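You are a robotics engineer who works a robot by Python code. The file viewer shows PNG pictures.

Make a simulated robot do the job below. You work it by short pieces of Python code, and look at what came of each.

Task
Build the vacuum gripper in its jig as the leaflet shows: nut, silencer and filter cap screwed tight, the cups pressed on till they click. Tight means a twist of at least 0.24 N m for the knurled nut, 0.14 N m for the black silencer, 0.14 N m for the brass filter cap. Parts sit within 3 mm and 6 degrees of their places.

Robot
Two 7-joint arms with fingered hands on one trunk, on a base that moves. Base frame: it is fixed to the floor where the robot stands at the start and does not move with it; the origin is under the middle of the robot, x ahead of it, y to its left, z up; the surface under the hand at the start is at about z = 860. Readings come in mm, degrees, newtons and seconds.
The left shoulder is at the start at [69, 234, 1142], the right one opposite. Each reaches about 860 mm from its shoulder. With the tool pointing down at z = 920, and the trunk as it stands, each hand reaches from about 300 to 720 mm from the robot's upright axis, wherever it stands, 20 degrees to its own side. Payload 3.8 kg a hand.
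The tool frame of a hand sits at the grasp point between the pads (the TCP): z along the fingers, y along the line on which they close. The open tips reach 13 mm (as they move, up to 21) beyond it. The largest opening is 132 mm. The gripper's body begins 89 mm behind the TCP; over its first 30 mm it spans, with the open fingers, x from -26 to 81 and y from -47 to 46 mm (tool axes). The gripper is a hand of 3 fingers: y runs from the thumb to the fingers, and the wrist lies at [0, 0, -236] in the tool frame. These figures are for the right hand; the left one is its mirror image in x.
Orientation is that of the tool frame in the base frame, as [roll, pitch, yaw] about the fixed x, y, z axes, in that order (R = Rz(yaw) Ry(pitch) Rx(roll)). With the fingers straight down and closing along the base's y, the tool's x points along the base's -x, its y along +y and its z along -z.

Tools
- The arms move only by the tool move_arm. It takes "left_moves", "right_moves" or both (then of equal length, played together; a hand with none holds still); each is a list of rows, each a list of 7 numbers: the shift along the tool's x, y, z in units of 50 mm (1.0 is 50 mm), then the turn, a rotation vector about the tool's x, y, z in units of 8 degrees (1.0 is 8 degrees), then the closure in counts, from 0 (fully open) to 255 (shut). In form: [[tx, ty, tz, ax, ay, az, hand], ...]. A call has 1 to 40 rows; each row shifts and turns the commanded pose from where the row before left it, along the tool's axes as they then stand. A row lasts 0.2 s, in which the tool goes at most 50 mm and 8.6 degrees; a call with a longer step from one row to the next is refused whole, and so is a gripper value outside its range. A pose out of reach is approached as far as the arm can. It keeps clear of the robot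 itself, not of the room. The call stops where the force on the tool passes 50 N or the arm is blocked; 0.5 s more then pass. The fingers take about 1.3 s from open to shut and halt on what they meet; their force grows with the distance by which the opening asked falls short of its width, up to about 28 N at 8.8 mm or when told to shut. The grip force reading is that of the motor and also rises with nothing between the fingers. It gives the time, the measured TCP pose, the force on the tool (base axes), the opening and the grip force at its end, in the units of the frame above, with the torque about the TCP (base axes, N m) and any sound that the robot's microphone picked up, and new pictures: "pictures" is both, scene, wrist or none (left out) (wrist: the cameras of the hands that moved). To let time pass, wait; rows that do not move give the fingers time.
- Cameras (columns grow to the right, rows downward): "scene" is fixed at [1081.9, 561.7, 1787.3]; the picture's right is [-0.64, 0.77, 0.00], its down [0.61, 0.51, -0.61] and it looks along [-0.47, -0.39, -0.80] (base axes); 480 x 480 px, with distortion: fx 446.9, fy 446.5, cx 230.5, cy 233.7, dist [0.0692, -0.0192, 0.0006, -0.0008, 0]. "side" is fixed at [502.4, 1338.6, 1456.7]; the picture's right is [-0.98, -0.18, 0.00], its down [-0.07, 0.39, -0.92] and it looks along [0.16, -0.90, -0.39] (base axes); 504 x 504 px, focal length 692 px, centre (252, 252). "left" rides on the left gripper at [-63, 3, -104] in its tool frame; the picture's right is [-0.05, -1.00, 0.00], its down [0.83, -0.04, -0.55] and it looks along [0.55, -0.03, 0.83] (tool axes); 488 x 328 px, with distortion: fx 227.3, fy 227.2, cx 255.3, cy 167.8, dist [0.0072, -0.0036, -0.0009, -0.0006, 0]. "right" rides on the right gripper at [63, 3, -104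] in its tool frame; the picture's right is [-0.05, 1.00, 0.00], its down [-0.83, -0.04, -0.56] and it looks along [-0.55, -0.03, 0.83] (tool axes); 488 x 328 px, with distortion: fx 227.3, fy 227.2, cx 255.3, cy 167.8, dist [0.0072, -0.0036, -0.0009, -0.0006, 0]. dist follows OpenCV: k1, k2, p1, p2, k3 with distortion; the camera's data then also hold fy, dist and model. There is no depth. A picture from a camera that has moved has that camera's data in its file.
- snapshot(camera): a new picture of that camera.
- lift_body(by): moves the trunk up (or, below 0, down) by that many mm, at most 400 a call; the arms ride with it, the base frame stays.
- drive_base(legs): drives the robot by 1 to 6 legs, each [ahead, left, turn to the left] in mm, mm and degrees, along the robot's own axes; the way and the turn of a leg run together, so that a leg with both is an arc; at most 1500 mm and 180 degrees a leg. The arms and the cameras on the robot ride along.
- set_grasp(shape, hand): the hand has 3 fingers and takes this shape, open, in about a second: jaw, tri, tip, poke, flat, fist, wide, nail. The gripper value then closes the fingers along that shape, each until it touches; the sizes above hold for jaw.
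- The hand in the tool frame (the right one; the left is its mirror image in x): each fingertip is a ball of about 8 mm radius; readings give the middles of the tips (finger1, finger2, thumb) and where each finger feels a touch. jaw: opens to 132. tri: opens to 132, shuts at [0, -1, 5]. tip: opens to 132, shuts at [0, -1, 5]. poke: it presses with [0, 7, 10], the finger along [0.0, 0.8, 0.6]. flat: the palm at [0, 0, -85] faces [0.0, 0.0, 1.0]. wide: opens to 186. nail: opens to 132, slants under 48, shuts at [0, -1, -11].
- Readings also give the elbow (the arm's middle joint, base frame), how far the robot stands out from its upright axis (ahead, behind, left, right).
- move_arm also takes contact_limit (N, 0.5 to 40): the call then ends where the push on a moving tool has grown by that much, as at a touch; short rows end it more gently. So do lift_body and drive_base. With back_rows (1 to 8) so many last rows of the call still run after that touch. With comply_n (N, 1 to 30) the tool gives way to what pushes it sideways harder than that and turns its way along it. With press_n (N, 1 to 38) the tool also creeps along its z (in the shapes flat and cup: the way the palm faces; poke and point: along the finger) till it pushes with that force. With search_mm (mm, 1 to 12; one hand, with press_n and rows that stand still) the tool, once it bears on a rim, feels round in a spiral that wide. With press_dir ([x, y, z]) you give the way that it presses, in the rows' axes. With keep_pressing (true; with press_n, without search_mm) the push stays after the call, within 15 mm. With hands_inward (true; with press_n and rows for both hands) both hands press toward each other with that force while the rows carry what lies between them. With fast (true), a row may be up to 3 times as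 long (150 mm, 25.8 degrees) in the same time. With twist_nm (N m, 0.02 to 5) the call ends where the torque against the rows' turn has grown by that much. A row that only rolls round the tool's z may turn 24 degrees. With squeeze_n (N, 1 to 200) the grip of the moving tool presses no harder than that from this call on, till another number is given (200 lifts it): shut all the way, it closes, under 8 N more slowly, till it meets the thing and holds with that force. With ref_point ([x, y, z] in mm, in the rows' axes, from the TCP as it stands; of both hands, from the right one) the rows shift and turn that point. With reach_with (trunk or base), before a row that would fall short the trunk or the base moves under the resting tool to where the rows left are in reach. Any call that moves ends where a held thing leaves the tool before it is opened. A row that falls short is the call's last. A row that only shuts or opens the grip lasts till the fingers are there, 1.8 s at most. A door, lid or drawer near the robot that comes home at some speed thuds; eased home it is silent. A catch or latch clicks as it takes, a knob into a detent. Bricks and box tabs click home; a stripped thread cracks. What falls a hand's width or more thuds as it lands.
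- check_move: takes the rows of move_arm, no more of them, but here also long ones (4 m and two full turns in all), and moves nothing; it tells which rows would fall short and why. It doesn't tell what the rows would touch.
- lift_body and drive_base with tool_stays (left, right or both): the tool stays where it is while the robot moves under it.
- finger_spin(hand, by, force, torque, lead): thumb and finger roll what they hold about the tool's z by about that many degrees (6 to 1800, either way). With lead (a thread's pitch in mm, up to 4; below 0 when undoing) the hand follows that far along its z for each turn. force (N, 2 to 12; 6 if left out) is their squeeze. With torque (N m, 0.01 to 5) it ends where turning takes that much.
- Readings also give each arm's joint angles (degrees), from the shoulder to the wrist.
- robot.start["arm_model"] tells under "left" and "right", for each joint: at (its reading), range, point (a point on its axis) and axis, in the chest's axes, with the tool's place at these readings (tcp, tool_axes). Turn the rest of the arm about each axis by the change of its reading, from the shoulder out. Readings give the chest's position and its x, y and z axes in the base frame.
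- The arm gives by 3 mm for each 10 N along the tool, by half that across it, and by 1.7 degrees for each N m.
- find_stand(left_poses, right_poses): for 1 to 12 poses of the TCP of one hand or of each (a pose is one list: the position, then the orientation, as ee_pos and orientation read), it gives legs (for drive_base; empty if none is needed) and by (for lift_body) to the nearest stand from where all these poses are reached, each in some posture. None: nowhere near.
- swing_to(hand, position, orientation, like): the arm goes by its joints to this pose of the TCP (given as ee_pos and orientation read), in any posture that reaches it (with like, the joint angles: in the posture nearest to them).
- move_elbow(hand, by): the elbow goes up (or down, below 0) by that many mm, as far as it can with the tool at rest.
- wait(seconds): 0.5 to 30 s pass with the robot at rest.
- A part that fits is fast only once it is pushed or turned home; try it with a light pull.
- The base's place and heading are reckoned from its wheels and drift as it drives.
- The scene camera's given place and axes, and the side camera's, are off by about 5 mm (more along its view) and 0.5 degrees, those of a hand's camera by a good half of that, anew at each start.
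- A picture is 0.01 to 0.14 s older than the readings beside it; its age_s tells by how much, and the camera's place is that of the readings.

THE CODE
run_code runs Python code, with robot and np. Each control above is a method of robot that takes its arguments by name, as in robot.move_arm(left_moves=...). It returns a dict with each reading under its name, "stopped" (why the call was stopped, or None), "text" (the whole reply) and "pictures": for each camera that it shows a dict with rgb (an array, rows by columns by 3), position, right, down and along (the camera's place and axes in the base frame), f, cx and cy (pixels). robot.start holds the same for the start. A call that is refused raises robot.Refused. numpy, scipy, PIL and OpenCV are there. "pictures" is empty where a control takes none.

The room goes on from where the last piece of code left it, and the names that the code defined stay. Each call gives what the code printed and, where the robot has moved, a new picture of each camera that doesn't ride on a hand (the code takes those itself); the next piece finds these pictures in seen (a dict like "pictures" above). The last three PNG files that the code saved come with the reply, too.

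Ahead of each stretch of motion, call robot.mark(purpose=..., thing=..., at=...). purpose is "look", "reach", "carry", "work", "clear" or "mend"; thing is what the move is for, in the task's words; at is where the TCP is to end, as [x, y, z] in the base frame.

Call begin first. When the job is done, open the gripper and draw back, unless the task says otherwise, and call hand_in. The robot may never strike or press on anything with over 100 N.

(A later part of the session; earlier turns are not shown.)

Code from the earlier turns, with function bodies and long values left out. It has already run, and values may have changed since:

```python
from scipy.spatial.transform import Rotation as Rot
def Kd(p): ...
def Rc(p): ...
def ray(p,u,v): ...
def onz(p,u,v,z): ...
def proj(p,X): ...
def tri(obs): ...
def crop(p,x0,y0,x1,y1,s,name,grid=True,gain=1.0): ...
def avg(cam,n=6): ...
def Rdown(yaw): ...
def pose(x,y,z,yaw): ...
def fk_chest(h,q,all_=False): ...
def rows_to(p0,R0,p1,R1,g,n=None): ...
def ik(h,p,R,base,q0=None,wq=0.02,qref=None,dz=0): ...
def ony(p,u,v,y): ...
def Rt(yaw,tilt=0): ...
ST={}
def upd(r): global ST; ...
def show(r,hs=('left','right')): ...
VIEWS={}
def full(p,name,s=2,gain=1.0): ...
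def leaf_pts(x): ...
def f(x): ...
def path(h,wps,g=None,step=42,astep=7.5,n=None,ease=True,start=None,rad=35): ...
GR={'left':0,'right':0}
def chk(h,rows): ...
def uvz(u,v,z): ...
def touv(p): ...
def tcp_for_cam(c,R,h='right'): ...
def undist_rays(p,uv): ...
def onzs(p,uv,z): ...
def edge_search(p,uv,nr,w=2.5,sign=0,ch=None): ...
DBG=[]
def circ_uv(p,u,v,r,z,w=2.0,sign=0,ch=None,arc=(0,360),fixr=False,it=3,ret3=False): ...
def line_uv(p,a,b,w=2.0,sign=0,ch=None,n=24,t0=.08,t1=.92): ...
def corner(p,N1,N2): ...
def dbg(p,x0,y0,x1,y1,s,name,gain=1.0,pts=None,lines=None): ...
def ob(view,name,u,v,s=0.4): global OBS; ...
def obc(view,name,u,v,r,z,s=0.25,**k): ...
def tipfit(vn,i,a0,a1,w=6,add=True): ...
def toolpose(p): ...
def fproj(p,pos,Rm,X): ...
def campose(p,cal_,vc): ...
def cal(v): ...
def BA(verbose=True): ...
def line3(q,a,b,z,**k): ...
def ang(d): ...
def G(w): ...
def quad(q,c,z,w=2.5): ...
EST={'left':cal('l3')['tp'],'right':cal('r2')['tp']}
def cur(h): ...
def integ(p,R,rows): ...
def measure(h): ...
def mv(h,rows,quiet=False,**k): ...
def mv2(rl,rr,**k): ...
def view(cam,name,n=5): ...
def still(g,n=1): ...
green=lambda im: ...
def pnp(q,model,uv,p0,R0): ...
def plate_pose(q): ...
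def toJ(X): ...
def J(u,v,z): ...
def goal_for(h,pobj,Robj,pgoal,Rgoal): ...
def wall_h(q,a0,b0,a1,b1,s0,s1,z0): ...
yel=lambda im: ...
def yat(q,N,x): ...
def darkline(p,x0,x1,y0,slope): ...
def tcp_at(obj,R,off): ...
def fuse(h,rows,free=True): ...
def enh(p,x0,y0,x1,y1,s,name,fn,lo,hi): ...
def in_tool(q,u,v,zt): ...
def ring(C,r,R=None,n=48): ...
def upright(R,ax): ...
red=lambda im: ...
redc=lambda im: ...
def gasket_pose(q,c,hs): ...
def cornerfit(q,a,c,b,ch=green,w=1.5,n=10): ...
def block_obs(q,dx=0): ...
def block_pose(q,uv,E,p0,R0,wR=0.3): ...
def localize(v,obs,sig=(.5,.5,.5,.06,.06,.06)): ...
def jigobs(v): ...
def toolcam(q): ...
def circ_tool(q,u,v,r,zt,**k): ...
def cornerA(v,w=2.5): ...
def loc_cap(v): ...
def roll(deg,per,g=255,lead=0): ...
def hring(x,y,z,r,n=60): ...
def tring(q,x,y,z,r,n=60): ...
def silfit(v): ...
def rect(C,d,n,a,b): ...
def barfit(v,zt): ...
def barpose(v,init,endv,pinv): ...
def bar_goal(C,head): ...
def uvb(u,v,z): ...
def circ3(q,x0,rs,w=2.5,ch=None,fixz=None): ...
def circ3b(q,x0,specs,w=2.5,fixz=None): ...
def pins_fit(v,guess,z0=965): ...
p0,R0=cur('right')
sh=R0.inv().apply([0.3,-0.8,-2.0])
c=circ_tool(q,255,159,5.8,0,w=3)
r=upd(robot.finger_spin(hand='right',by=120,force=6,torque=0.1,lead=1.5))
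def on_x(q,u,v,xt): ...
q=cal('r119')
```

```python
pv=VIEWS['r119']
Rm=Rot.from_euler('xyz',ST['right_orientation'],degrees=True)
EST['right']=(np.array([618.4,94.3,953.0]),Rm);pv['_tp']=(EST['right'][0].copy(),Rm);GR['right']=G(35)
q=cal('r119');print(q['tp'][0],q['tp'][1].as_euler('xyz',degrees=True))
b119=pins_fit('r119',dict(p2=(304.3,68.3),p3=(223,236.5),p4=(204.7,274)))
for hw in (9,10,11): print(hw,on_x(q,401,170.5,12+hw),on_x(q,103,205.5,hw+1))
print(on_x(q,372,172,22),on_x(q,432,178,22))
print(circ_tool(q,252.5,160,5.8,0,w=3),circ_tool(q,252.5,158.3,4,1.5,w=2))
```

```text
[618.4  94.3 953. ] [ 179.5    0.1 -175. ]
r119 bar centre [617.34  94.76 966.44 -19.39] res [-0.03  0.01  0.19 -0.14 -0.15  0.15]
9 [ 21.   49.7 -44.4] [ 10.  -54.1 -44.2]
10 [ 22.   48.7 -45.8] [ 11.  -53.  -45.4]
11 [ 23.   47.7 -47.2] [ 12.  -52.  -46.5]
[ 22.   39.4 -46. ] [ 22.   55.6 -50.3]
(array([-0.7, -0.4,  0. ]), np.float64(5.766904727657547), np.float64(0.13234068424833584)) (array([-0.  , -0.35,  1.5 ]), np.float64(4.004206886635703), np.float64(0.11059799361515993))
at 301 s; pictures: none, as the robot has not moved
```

```python
def nutfit(v):
    q=cal(v);DBG.clear();T_,R=q['tp']
    o=circ_tool(q,253,157,17.2,0,w=6)
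    h=circ_tool(q,*proj(q,T_+R.apply(o[0]))[0],5.8,0,w=3,arc=(90,270),fixr=True)
    zt=(17.2/o[1]-1)*104; k=(104+zt)/104; x=63+(o[0][0]-63)*k
    print(v,'outer',o[0].round(2),round(o[1],2),'hole',h[0].round(2))
    return o
nutfit('r118');nutfit('r119')
p0,R0=cur('right')
rows=path('right',[(p0+R0.apply([-0.3,-0.4,-2.0]),Rdown(185))],n=1)+still(255,3)
r=mv('right',rows,squeeze_n=8)
r=mv('right',roll(180,15,lead=1.5),twist_nm=0.1)
p=view('right','r120',6);nutfit('r120')
dbg(cal('r120'),130,50,380,260,5,'a.png',1.2)
```

```text
r118 outer [0.42 0.17 0.  ] 16.98 hole [0.82 0.35 0.  ]
r119 outer [-0.57 -0.33  0.  ] 16.73 hole [-0.63 -0.38  0.  ]
stopped: None | clock 302.8
right pos [620.7, 92.2, 953.3] ori [-179.7, -0.3, -175.0] F [-0.3, -1.3, 0.3] M [-0.01, 0.01, -0.02] w 26.1 g 8.0
   tips [[12.6, 19.8, 5.5], [-11.5, 20.9, 4.9], [-0.1, -22.2, 4.0]] q [103.2, 19.9, -58.1, 91.7, 84.1, -105.8, -30.4]
   extra {'left_mean force': [0.29, -0.12, 0.04], 'right_mean force': [0.25, -0.89, -0.08], 'right_touch': [[7.5, 15.5, 4.9], [-8.8, 15.3, 4.6], [1.1, -16.1, 3.7]], "right joints allow a turn about the tool's z of": [200.0, -140.0]}
   est [619.4   91.95 953.8 ] [-179.71   -0.2  -175.  ] innov [ 0.67 -1.96 -1.2 ] [-0.31  0.17  0.  ] 1.0
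stopped: None | clock 305.7
right pos [619.3, 94.0, 952.7] ori [179.9, 0.3, 4.8] F [1.1, 1.4, 0.1] M [0.02, 0.0, 0.01] w 25.7 g 8.0
   tips [[12.6, 19.8, 5.5], [-12.7, 19.6, 5.5], [-0.1, -22.2, 4.0]] q [107.0, 22.1, -63.2, 91.8, 88.7, -100.6, 150.0]
   extra {'right_touch': [[7.9, 15.9, 4.6], [-8.9, 14.3, 5.5], [1.1, -16.2, 3.6]], "right joints allow a turn about the tool's z of": [20.0, -320.0]}
   est [617.78  93.96 953.06] [179.89   0.3    4.89] innov [-1.62  2.02  0.02] [ 0.17  0.11 -0.11] 1.0
r120 outer [0.6  0.44 0.  ] 16.42 hole [1.58 0.47 0.  ]
at 306 s; pictures: scene, side, a.png
```

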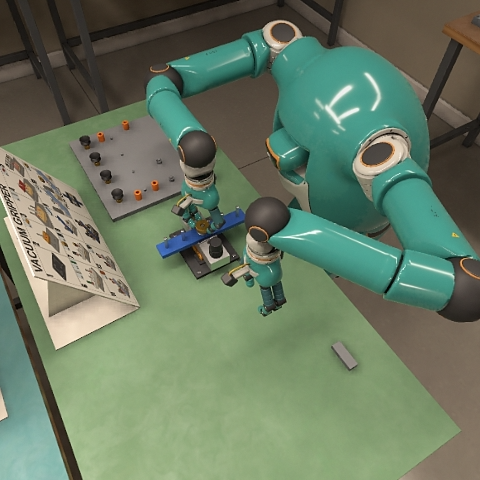

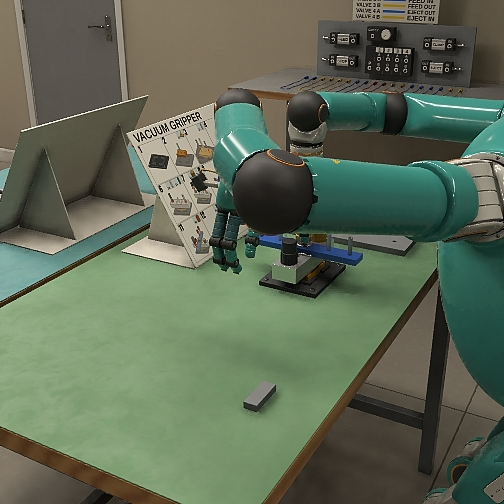

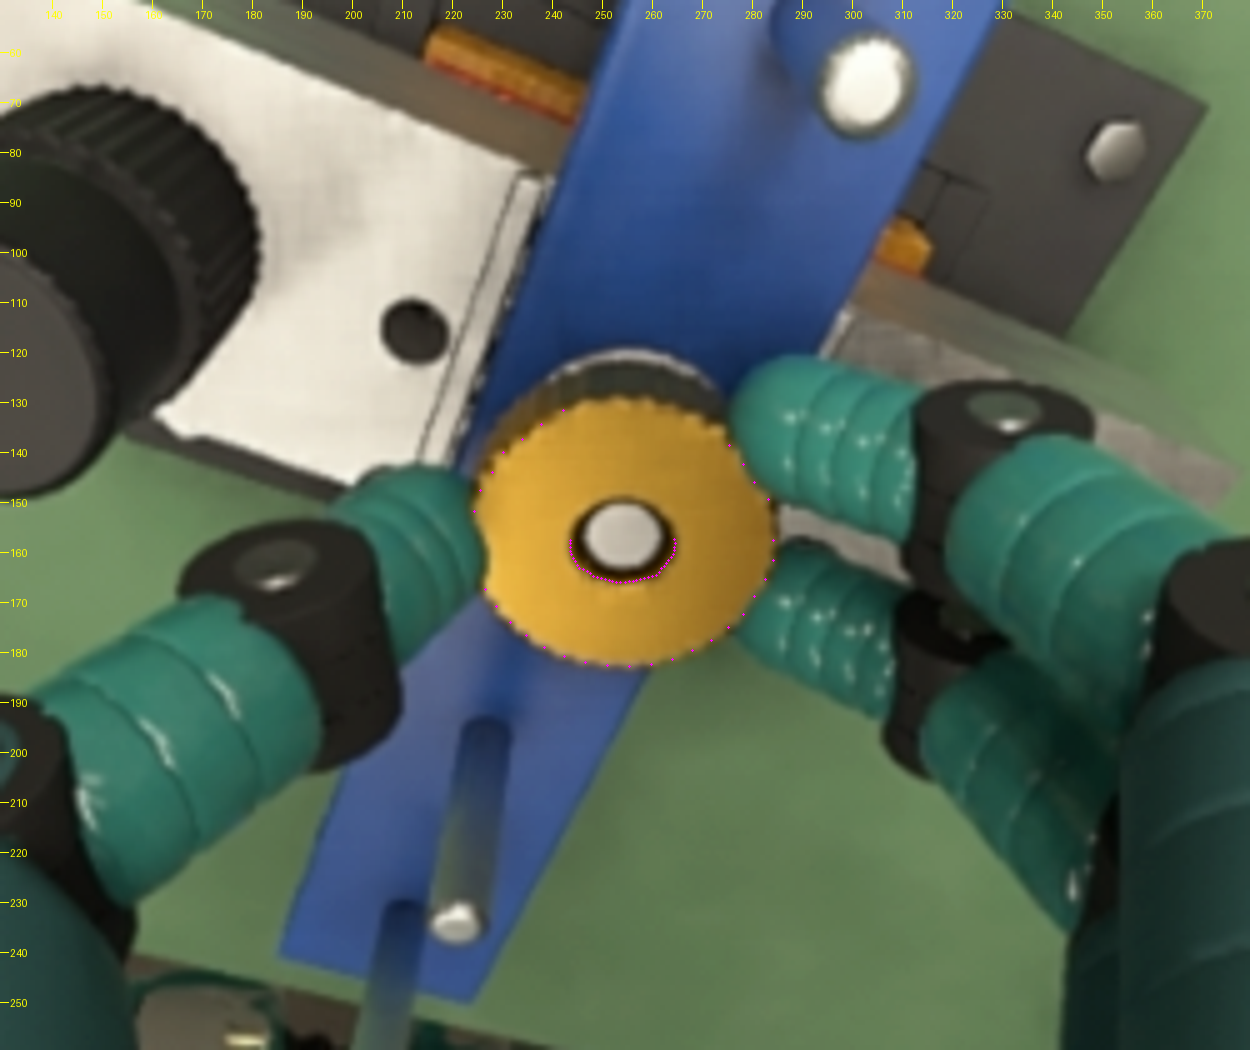

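```python
def regrip(back,up=13,down=11.5,shift=(0,0),gw=33):
    g=G(gw)
    rows=[[0,0,0,0,0,0,g],[shift[0]/50,shift[1]/50,-up/50,0,0,-8/8,g]]+roll(-(back-16),24,g)+[[0,0,down*.6/50,0,0,-8/8,g],[0,0,down*.4/50,0,0,0,g]]+still(255,3)
    return mv('right',rows)
r=regrip(315,shift=(0.3,0.3))
p=view('right','r121',4);nutfit('r121')
r=mv('right',roll(315,15,lead=1.9),twist_nm=0.1)
p=view('right','r122',6);nutfit('r122')
dbg(cal('r122'),130,50,380,260,5,'a.png',1.2)
```

```text
stopped: None | clock 310.9
right pos [619.8, 93.1, 954.9] ori [179.7, -0.2, -40.0] F [1.3, 1.3, -0.5] M [0.02, 0.0, -0.01] w 24.8 g 8.2
   tips [[12.6, 19.8, 5.5], [-12.8, 21.2, 4.4], [0.2, -22.9, 5.4]] q [107.9, 22.6, -64.3, 91.9, 89.2, -99.8, -165.0]
   extra {'left_mean force': [-0.09, 0.3, 0.17], 'right_mean force': [0.3, 0.72, 0.17], 'right_touch': [[9.1, 14.7, 4.8], [-7.8, 16.7, 5.3], [-1.1, -16.0, 4.5]], "right joints allow a turn about the tool's z of": [340.0, 0.0]}
   est [619.15  92.89 954.86] [179.71  -0.23 -40.02] innov [ 1.15 -0.89  0.33] [-0.26 -0.31  0.1 ] 0.9
r121 outer [0.67 0.04 0.  ] 16.5 hole [1.23 0.29 0.  ]
stopped: None | clock 315.5
right pos [619.8, 93.9, 952.8] ori [179.6, 0.3, 4.7] F [0.8, 3.3, -0.5] M [0.06, 0.02, 0.03] w 23.9 g 8.0
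   tips [[12.6, 19.8, 5.5], [-12.8, 21.2, 4.4], [0.0, -22.2, 5.1]] q [109.7, 23.2, -66.6, 91.7, 91.3, -97.7, 150.2]
   extra {'right_touch': [[9.5, 13.9, 5.4], [-8.1, 15.9, 4.6], [-0.6, -15.6, 4.8]], "right joints allow a turn about the tool's z of": [20.0, -320.0]}
   est [619.21  93.41 953.1 ] [179.59   0.25   4.79] innov [ 0.07  0.59 -0.11] [-0.06  0.23 -0.22] 0.9
r122 outer [1.13 0.49 0.  ] 16.51 hole [3.21 1.05 0.  ]
at 316 s; pictures: scene, side, a.png
```

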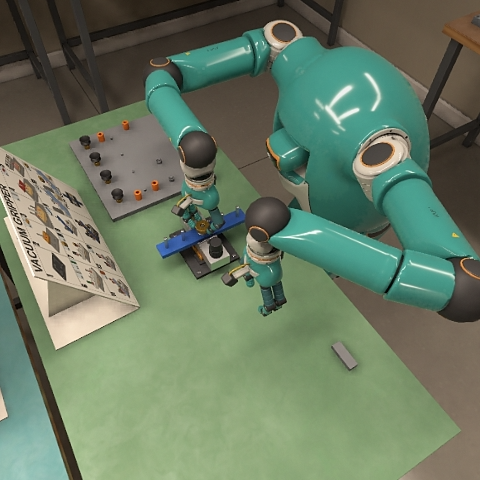

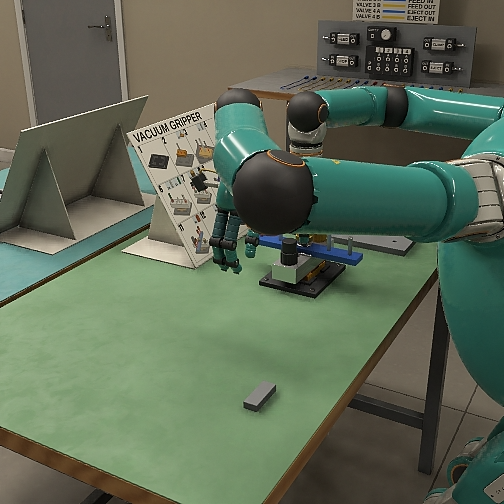

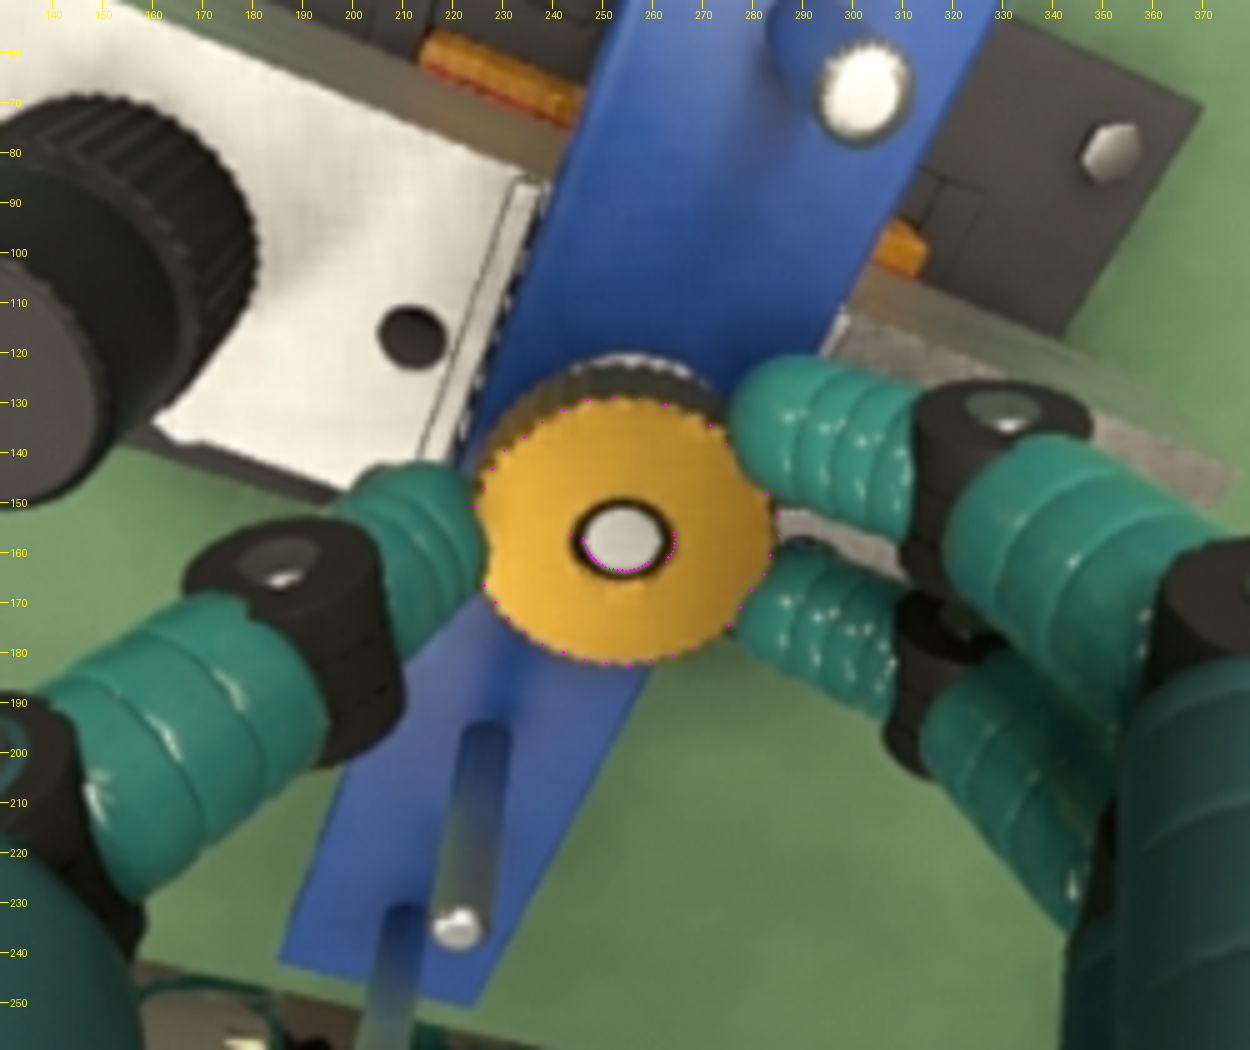

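```python
r=regrip(315,up=12,down=10.6,shift=(0.2,-0.2))
p=view('right','r123',4);nutfit('r123')
r=mv('right',roll(315,13,lead=1.5),twist_nm=0.1)
p=view('right','r124',6);nutfit('r124')
dbg(cal('r124'),130,50,380,260,5,'a.png',1.2)
```

```text
stopped: None | clock 320.9
right pos [619.8, 93.9, 953.1] ori [179.5, -0.1, -39.9] F [0.7, 1.2, 0.7] M [-0.03, -0.01, 0.01] w 25.8 g 8.0
   tips [[12.4, 21.6, 4.4], [-12.2, 20.2, 4.5], [0.4, -22.0, 3.9]] q [108.0, 22.5, -64.5, 91.6, 89.5, -99.6, -165.2]
   extra {'left_mean force': [0.2, -0.27, 0.0], 'right_mean force': [0.04, 0.49, 0.5], 'right_touch': [[8.3, 15.9, 5.0], [-8.7, 15.3, 4.8], [0.8, -15.6, 3.4]], "right joints allow a turn about the tool's z of": [340.0, 0.0]}
   est [619.2   94.32 953.35] [179.58  -0.11 -39.9 ] innov [-0.22  0.76 -1.27] [ 0.03 -0.03  0.35] 0.9
r123 outer [1.7 0.4 0. ] 16.46 hole [ 3.43 -0.67  0.  ]
stopped: None | clock 326.4
right pos [619.3, 94.0, 951.1] ori [179.6, 0.1, 4.9] F [-1.8, 2.2, 1.1] M [0.02, 0.02, 0.03] w 24.7 g 8.0
   tips [[12.2, 20.1, 4.4], [-12.2, 20.2, 4.5], [0.1, -22.5, 3.6]] q [107.3, 22.1, -63.2, 91.9, 88.4, -100.9, 150.2]
   extra {'right_touch': [[8.3, 15.4, 4.9], [-9.3, 14.7, 4.9], [1.1, -16.2, 4.3]], "right joints allow a turn about the tool's z of": [20.0, -320.0]}
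   est [618.25  93.68 951.9 ] [179.63   0.09   4.9 ] innov [-1.05 -0.7  -0.16] [ 0.03 -0.14 -0.22] 0.9
r124 outer [1.59 0.12 0.  ] 16.64 hole [3.04 0.37 0.  ]
at 326 s; pictures: scene, side, a.png
```

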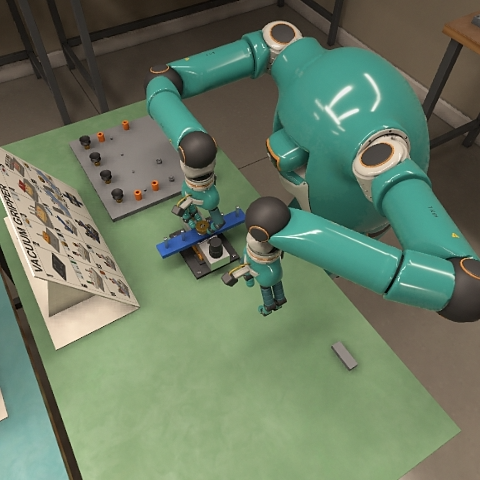

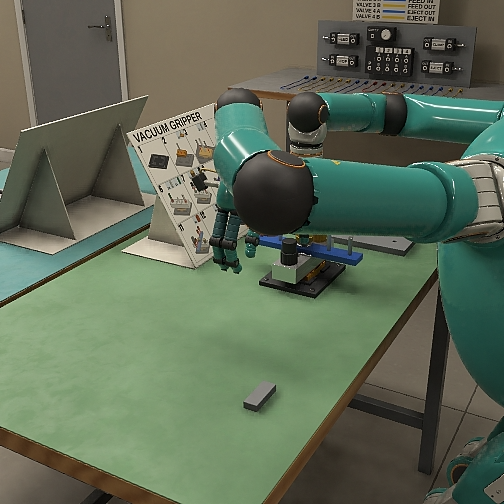

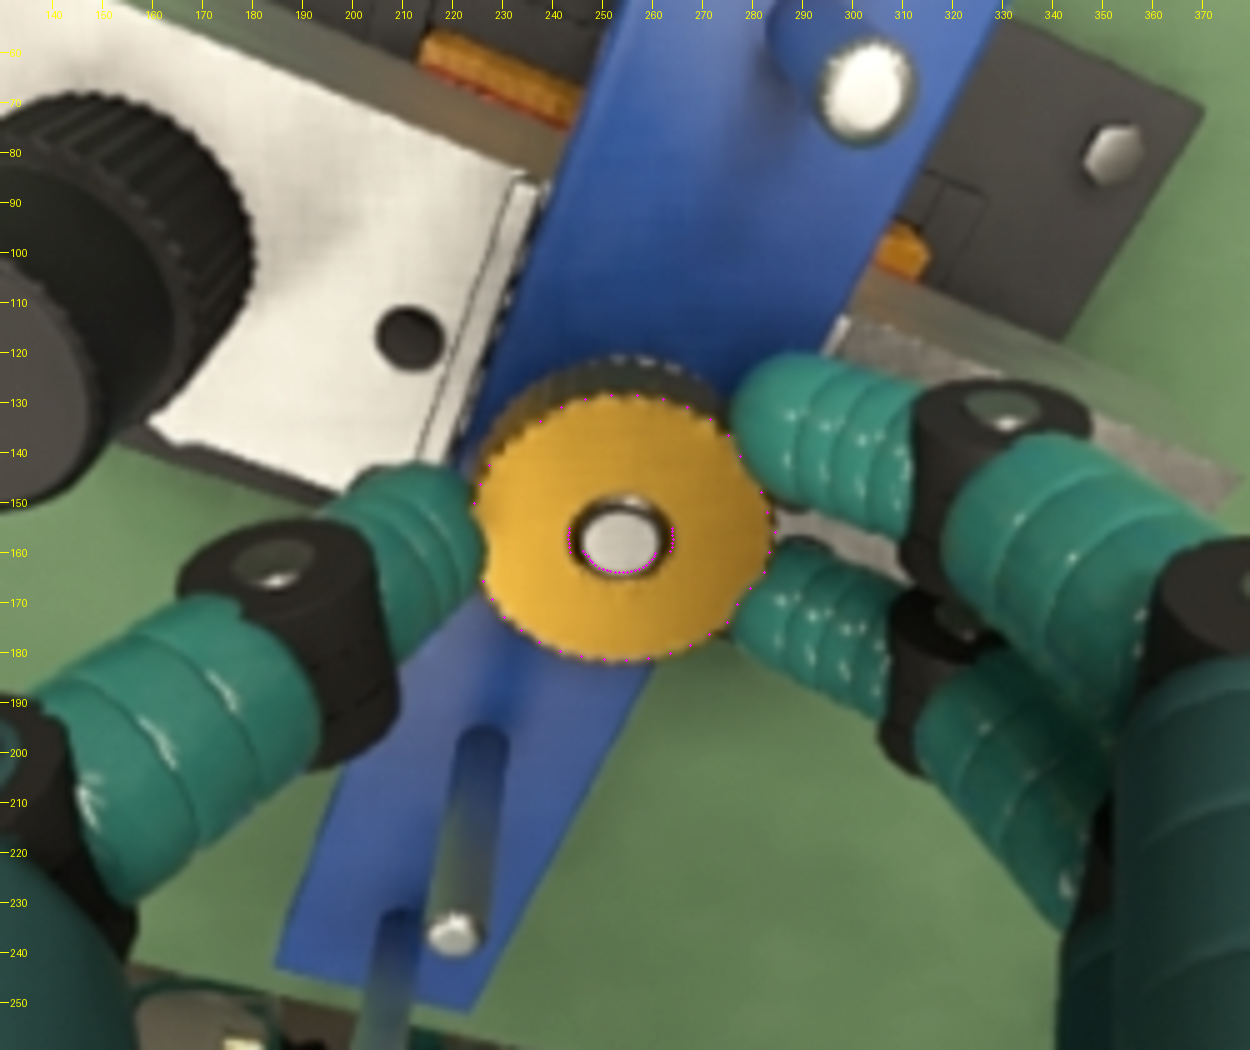

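```python
r=regrip(315,up=12.5,down=11.0,shift=(0.5,0))
p=view('right','r125',4);nutfit('r125')
r=mv('right',roll(315,10,lead=1.4),twist_nm=0.1)
p=view('right','r126',6);nutfit('r126')
dbg(cal('r126'),130,50,380,260,5,'a.png',1.2)
```

```text
stopped: None | clock 332.1
right pos [620.3, 92.9, 952.6] ori [179.6, -0.2, -40.3] F [1.0, 0.6, -0.3] M [0.02, 0.0, 0.0] w 24.7 g 7.8
   tips [[12.2, 20.1, 4.4], [-12.3, 21.1, 4.4], [0.7, -21.7, 5.3]] q [107.9, 22.4, -64.6, 91.5, 89.3, -99.6, -165.0]
   extra {'left_mean force': [0.03, 0.03, -0.16], 'right_mean force': [0.48, 0.51, -0.05], 'right_touch': [[8.9, 13.7, 5.0], [-7.9, 15.9, 5.0], [-1.2, -15.9, 6.0]], "right joints allow a turn about the tool's z of": [340.0, 0.0]}
   est [619.43  93.44 952.54] [179.6   -0.18 -40.2 ] innov [ 0.76 -0.33 -0.96] [-0.06  0.06 -0.12] 0.9
r125 outer [0.83 0.35 0.  ] 16.51 hole [2.55 0.65 0.  ]
stopped: None | clock 338.9
right pos [620.2, 94.0, 952.8] ori [180.0, 0.4, 4.8] F [-0.5, 2.5, 0.2] M [0.02, 0.03, 0.06] w 23.7 g 7.9
   tips [[12.2, 20.1, 4.4], [-12.2, 19.8, 6.3], [0.7, -21.7, 5.3]] q [107.3, 22.1, -63.2, 91.4, 88.7, -100.7, 149.9]
   extra {'right_touch': [[9.3, 14.4, 5.0], [-8.4, 15.4, 5.4], [0.6, -16.0, 5.2]], "right joints allow a turn about the tool's z of": [20.0, -320.0]}
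   est [619.91  93.67 952.18] [179.91   0.39   4.82] innov [0.54 0.27 0.97] [0.33 0.29 0.02] 0.9
r126 outer [1.75 0.29 0.  ] 16.39 hole [2.39 0.4  0.  ]
at 339 s; pictures: scene, side, a.png
```

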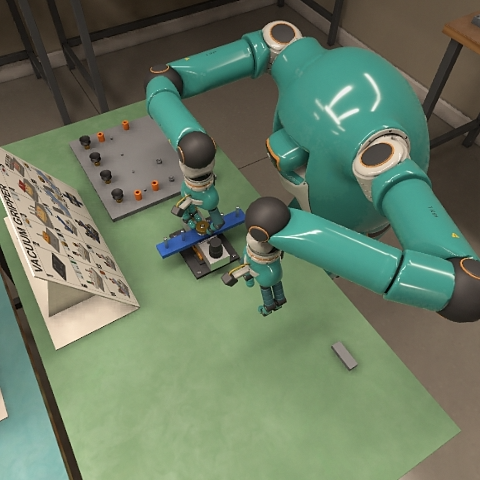

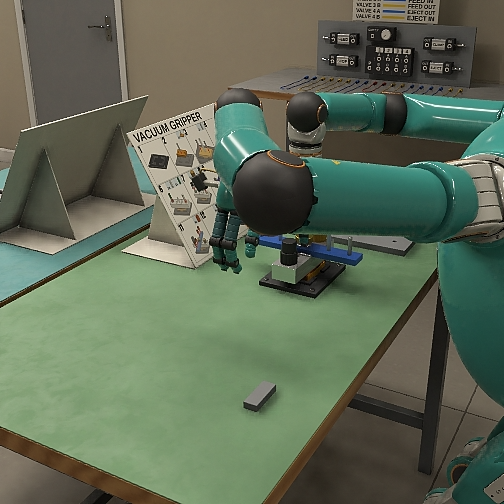

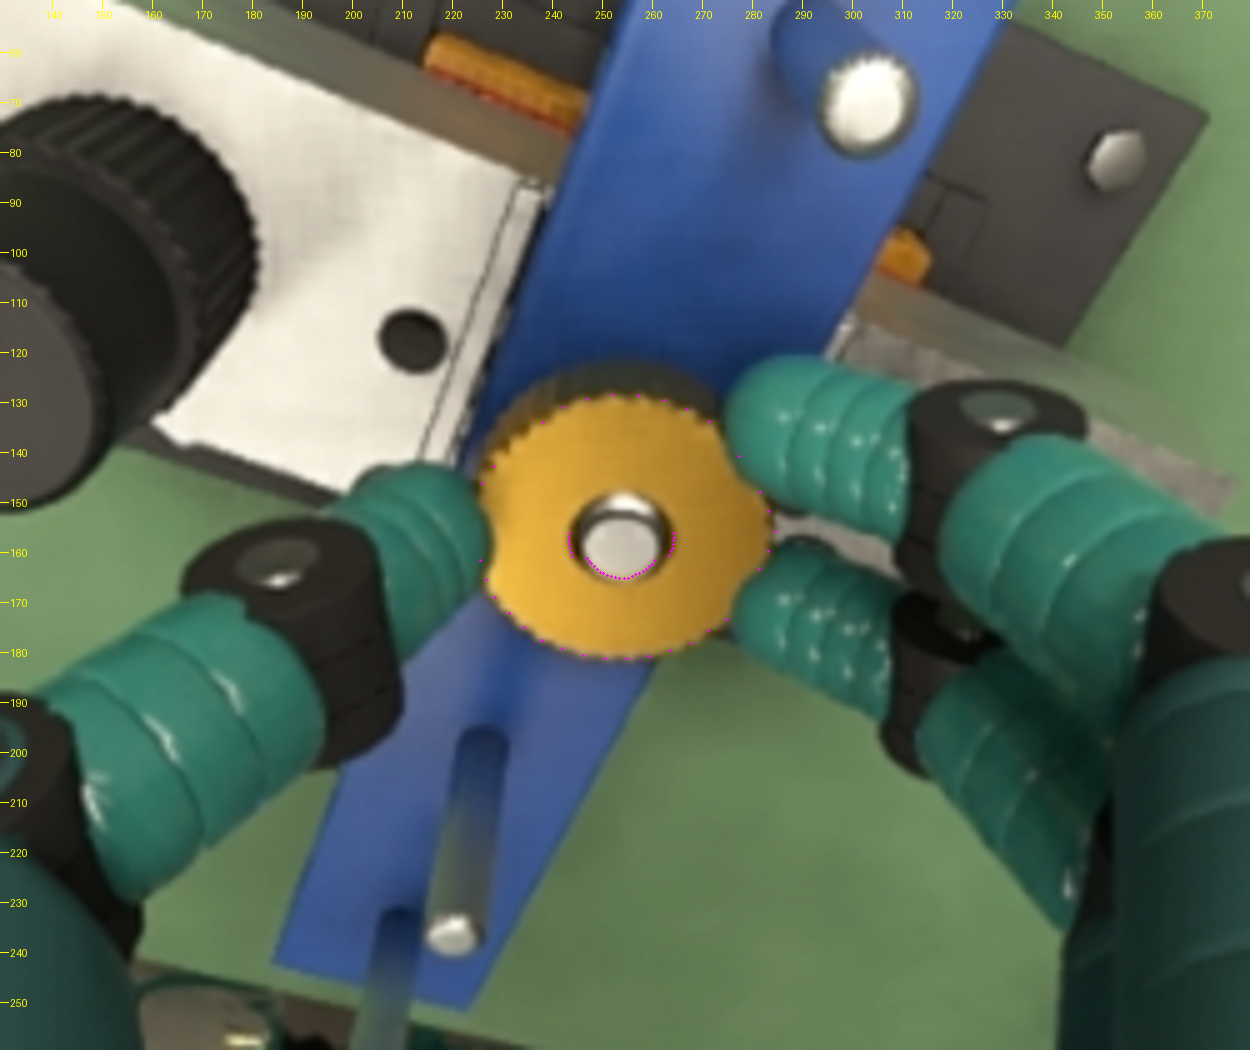

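```python
b126=pins_fit('r126',dict(p3=(303,70.3),p2=(220.3,236.2),p1=(202,274)))
g=G(33);back=210
rows=[[0,0,0,0,0,0,g],[0.3/50,0,-12.5/50,0,0,-8/8,g]]+roll(-(back-16),24,g)+[[0,0,8/50,0,0,-8/8,g],[0,0,5.3/50,0,0,0,g]]+still(255,3)
r=mv('right',rows,squeeze_n=24)
p=view('right','r127',4);nutfit('r127')
r=mv('right',roll(110,5,lead=1.4),twist_nm=0.15)
p=view('right','r128',6);nutfit('r128')
dbg(cal('r128'),0,0,488,328,3,'a.png',1.2)
```

```text
r126 bar centre [620.63  94.41 966.26 -20.22] res [-0.02 -0.    0.14 -0.03 -0.11  0.04]
stopped: None | clock 343.7
right pos [621.3, 93.6, 952.8] ori [-179.8, -0.1, -144.8] F [0.0, -1.2, -0.3] M [0.04, 0.0, 0.0] w 25.7 g 24.0
   tips [[12.2, 20.1, 4.4], [-11.5, 18.5, 4.3], [-0.3, -20.9, 3.7]] q [108.3, 22.7, -65.1, 91.5, 89.8, -98.9, -60.5]
   extra {'left_mean force': [-0.2, -0.08, 0.25], 'right_mean force': [0.28, -0.19, 0.07], 'right_touch': [[9.1, 15.3, 6.4], [-8.8, 14.3, 5.5], [-0.2, -16.2, 3.3]], "right joints allow a turn about the tool's z of": [230.0, -110.0]}
   est [620.44  93.51 952.72] [-179.86   -0.18 -144.8 ] innov [ 0.26 -0.2   1.49] [-0.11 -0.34  0.43] 0.9
r127 outer [3.18 0.8  0.  ] 16.14 hole [4.15 1.22 0.  ]
stopped: None | clock 348.6
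right pos [619.5, 92.3, 952.1] ori [-179.6, 0.6, 105.2] F [-2.1, -2.9, -0.6] M [-0.03, 0.05, 0.06] w 25.6 g 24.3
   tips [[11.8, 18.7, 4.9], [-11.5, 18.5, 4.3], [0.1, -22.5, 3.0]] q [108.2, 22.6, -65.1, 91.7, 89.6, -99.3, 49.8]
   extra {'right_touch': [[9.5, 14.5, 5.8], [-8.9, 14.5, 5.2], [-0.2, -16.4, 4.0]], "right joints allow a turn about the tool's z of": [120.0, -220.0]}
   est [619.39  91.98 951.79] [-179.62    0.54  105.16] innov [-1.16 -1.7  -0.55] [-0.44  0.18 -0.05] 0.9
r128 outer [3.5  0.01 0.  ] 16.26 hole [3.93 0.23 0.  ]
at 349 s; pictures: scene, side, a.png
```

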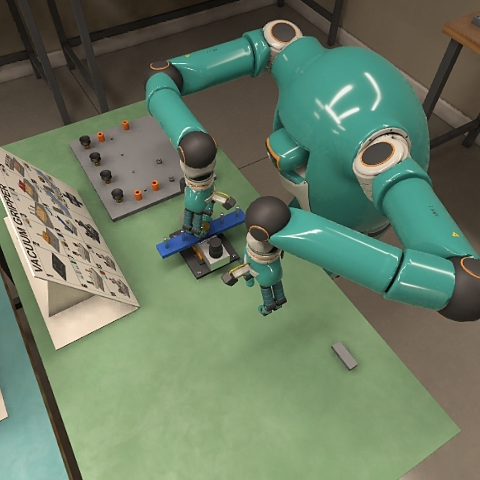

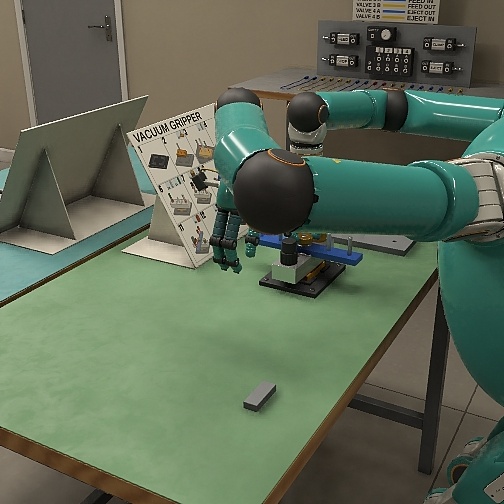

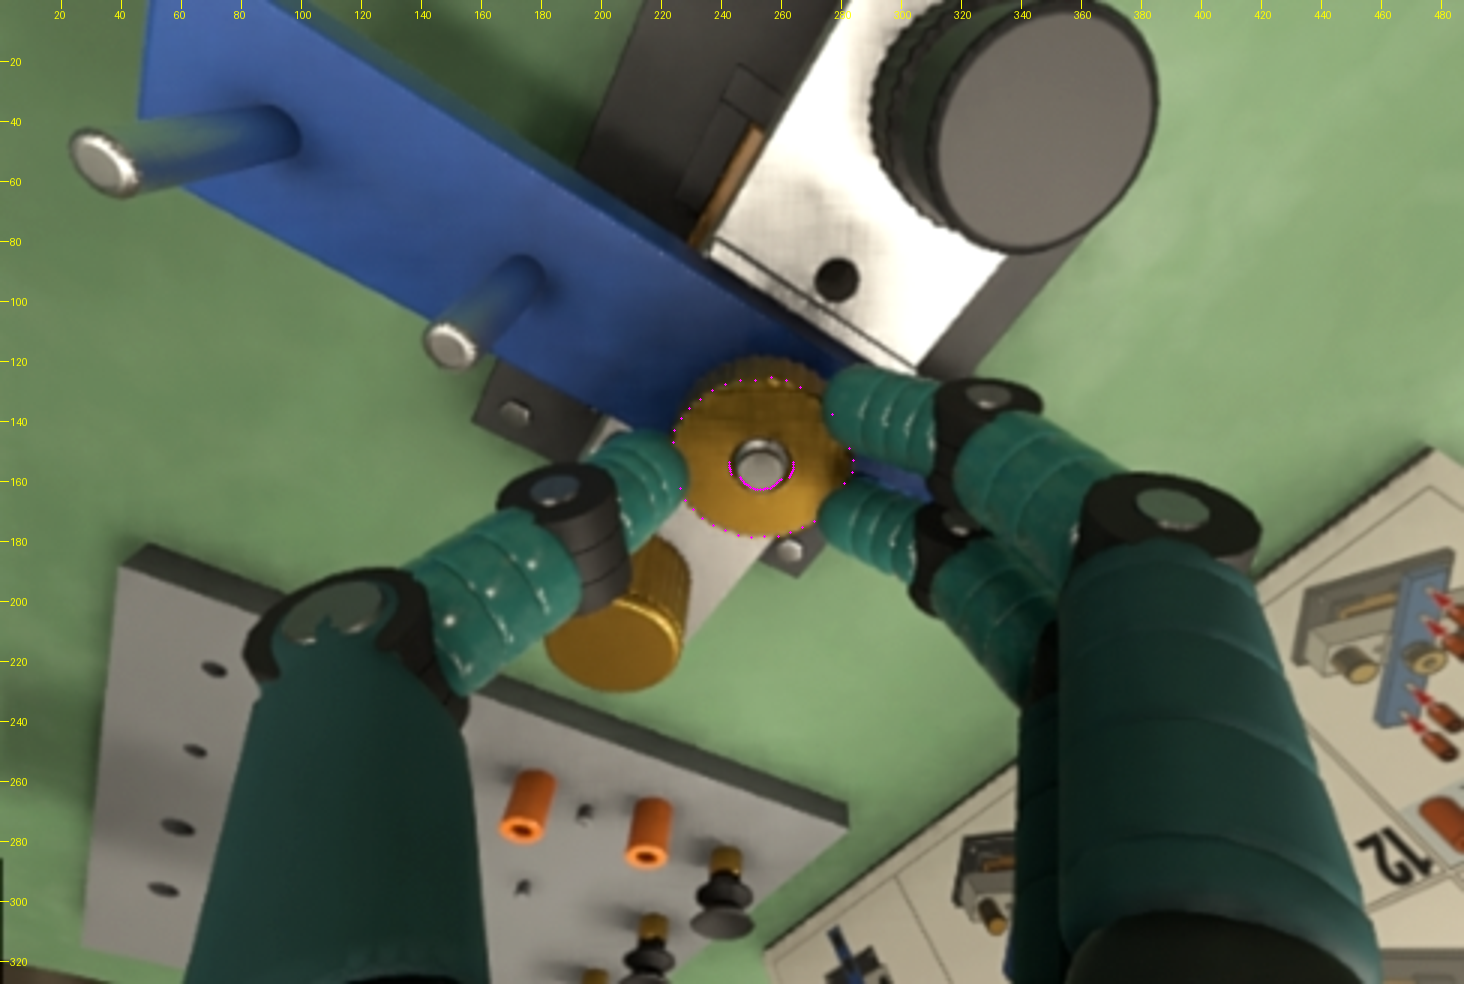

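```python
b128=pins_fit('r128',dict(p1=(34,54),p2=(150,114.5)))
r=mv('right',roll(105,5,lead=1.2),twist_nm=0.13)
p=view('right','r129',6);nutfit('r129')
dbg(cal('r129'),0,0,488,328,3,'a.png',1.2)
```

```text
r128 bar centre [619.25  94.95 965.19 -19.69] res [ 0.  0.  0. -0.]
stopped: None | clock 353.2
right pos [619.4, 92.7, 951.5] ori [179.7, 0.5, 0.3] F [-3.8, 0.3, 0.1] M [0.06, 0.03, 0.06] w 25.5 g 24.4
   tips [[11.8, 18.7, 4.9], [-11.5, 18.5, 4.3], [0.1, -22.5, 3.0]] q [108.2, 22.5, -64.9, 91.5, 89.9, -99.3, 154.5]
   extra {'right_touch': [[9.2, 15.4, 4.9], [-8.9, 13.3, 4.7], [-1.0, -16.7, 3.4]], "right joints allow a turn about the tool's z of": [20.0, -320.0]}
   est [618.56  92.75 951.24] [179.62   0.39   0.33] innov [-0.92  0.86 -0.22] [0.27 0.18 0.18] 0.9
r129 outer [3.37 0.25 0.  ] 16.28 hole [3.59 0.29 0.  ]
at 353 s; pictures: scene, side, a.png
```

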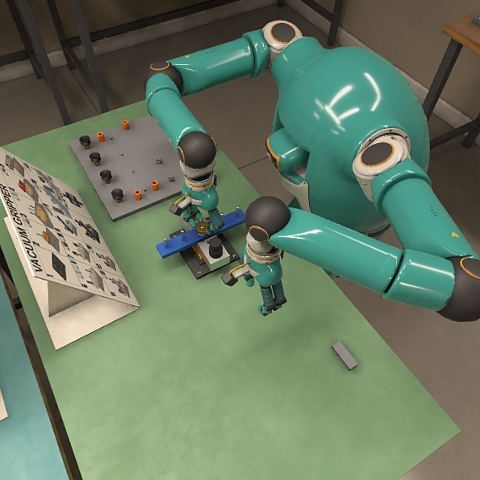

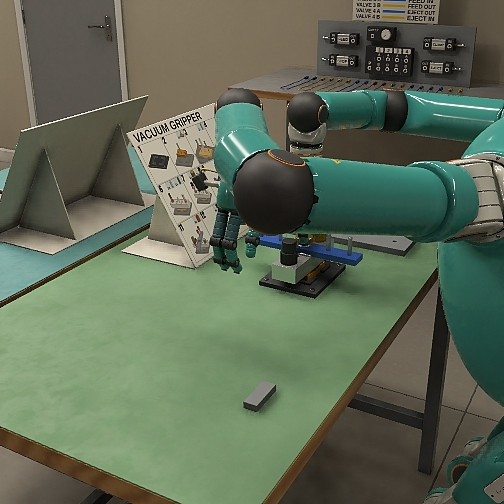

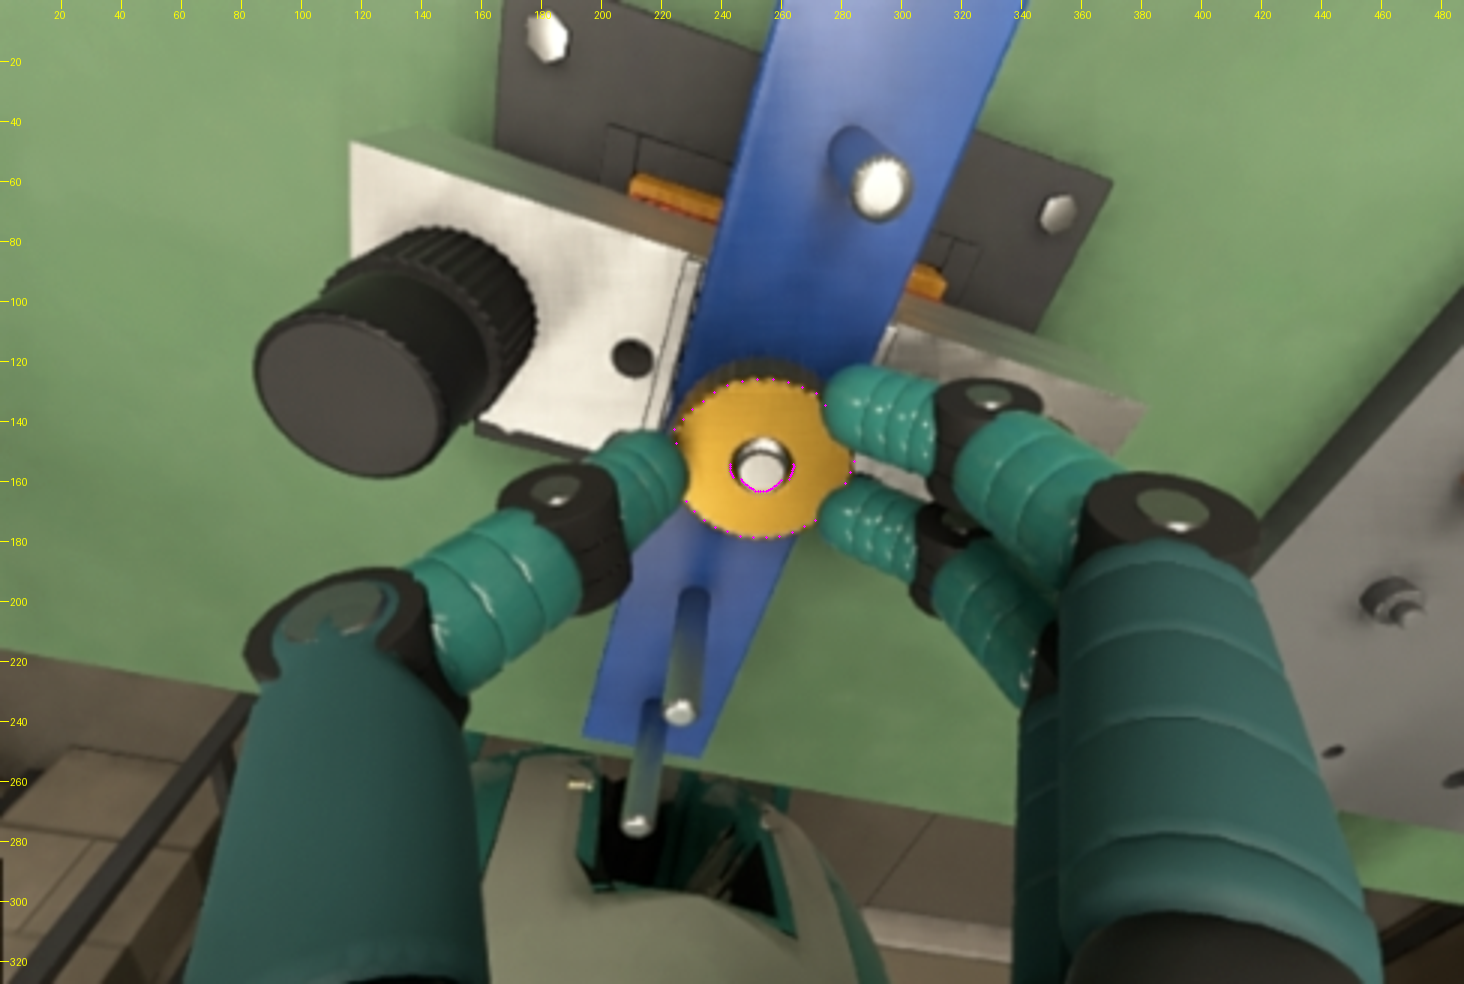

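```python
b129=pins_fit('r129',dict(p3=(293,62.3),p2=(226,236.8),p1=(211.7,274.7)))
g=G(33);back=310
rows=[[0,0,0,0,0,0,g],[0.3/50,0,-13.5/50,0,0,-8/8,g]]+roll(-(back-16),24,g)+[[0,0,8/50,0,0,-8/8,g],[0,0,6.3/50,0,0,0,g]]+still(255,3)
r=mv('right',rows,squeeze_n=24)
p=view('right','r130',4);nutfit('r130')
r=mv('right',roll(270,7,lead=1.2),twist_nm=0.16)
p=view('right','r131',6);nutfit('r131')
dbg(cal('r131'),0,0,488,328,3,'a.png',1.2)
```

```text
r129 bar centre [620.51  93.75 965.4  -20.  ] res [-0.01  0.02  0.04 -0.15 -0.03  0.15]
stopped: None | clock 358.9
right pos [620.8, 93.6, 952.4] ori [179.6, -0.1, -49.9] F [1.0, 0.4, 1.0] M [-0.03, -0.02, -0.02] w 27.0 g 24.0
   tips [[12.1, 19.6, 4.7], [-11.7, 20.2, 5.1], [0.1, -22.5, 3.0]] q [107.2, 22.1, -63.9, 91.5, 88.5, -100.1, -155.3]
   extra {'left_mean force': [-0.27, 0.01, -0.15], 'right_mean force': [-0.01, 0.56, -0.15], 'right_touch': [[9.5, 15.5, 5.0], [-8.9, 16.3, 5.3], [-1.3, -15.8, 4.2]], "right joints allow a turn about the tool's z of": [330.0, -10.0]}
   est [619.    94.44 951.9 ] [179.67  -0.16 -49.87] innov [0.15 1.69 1.46] [ 0.04 -0.25 -0.2 ] 1.0
r130 outer [1.94 0.63 0.  ] 16.26 hole [2.38 0.78 0.  ]
stopped: stopped in row 7 (right hand): the torque grew by the amount asked; the commanded pose is now the measured one | clock 361.3
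right pos [621.0, 92.2, 952.2] ori [179.9, -0.5, -92.3] F [0.0, -0.8, 0.4] M [0.03, -0.04, 0.05] w 27.0 g 24.1
   tips [[12.1, 19.6, 4.7], [-11.7, 20.2, 5.1], [0.1, -21.3, 3.3]] q [107.3, 22.1, -63.8, 91.5, 88.6, -100.3, -113.0]
   extra {'right_touch': [[9.8, 14.5, 3.5], [-7.9, 16.0, 4.4], [-0.4, -15.1, 3.6]], "right joints allow a turn about the tool's z of": [280.0, -50.0], 'stopped in row 7 (right hand)': 'the torque grew by the amount asked; the commanded pose is now the measured one'}
   est [620.46  92.5  951.85] [179.93  -0.46 -92.24] innov [ 1.46 -1.93  0.84] [  -0.33   -0.94 -132.37] 1.0
r131 outer [1.68 0.79 0.  ] 16.15 hole [1.78 2.07 0.  ]
at 361 s; pictures: scene, side, a.png
```

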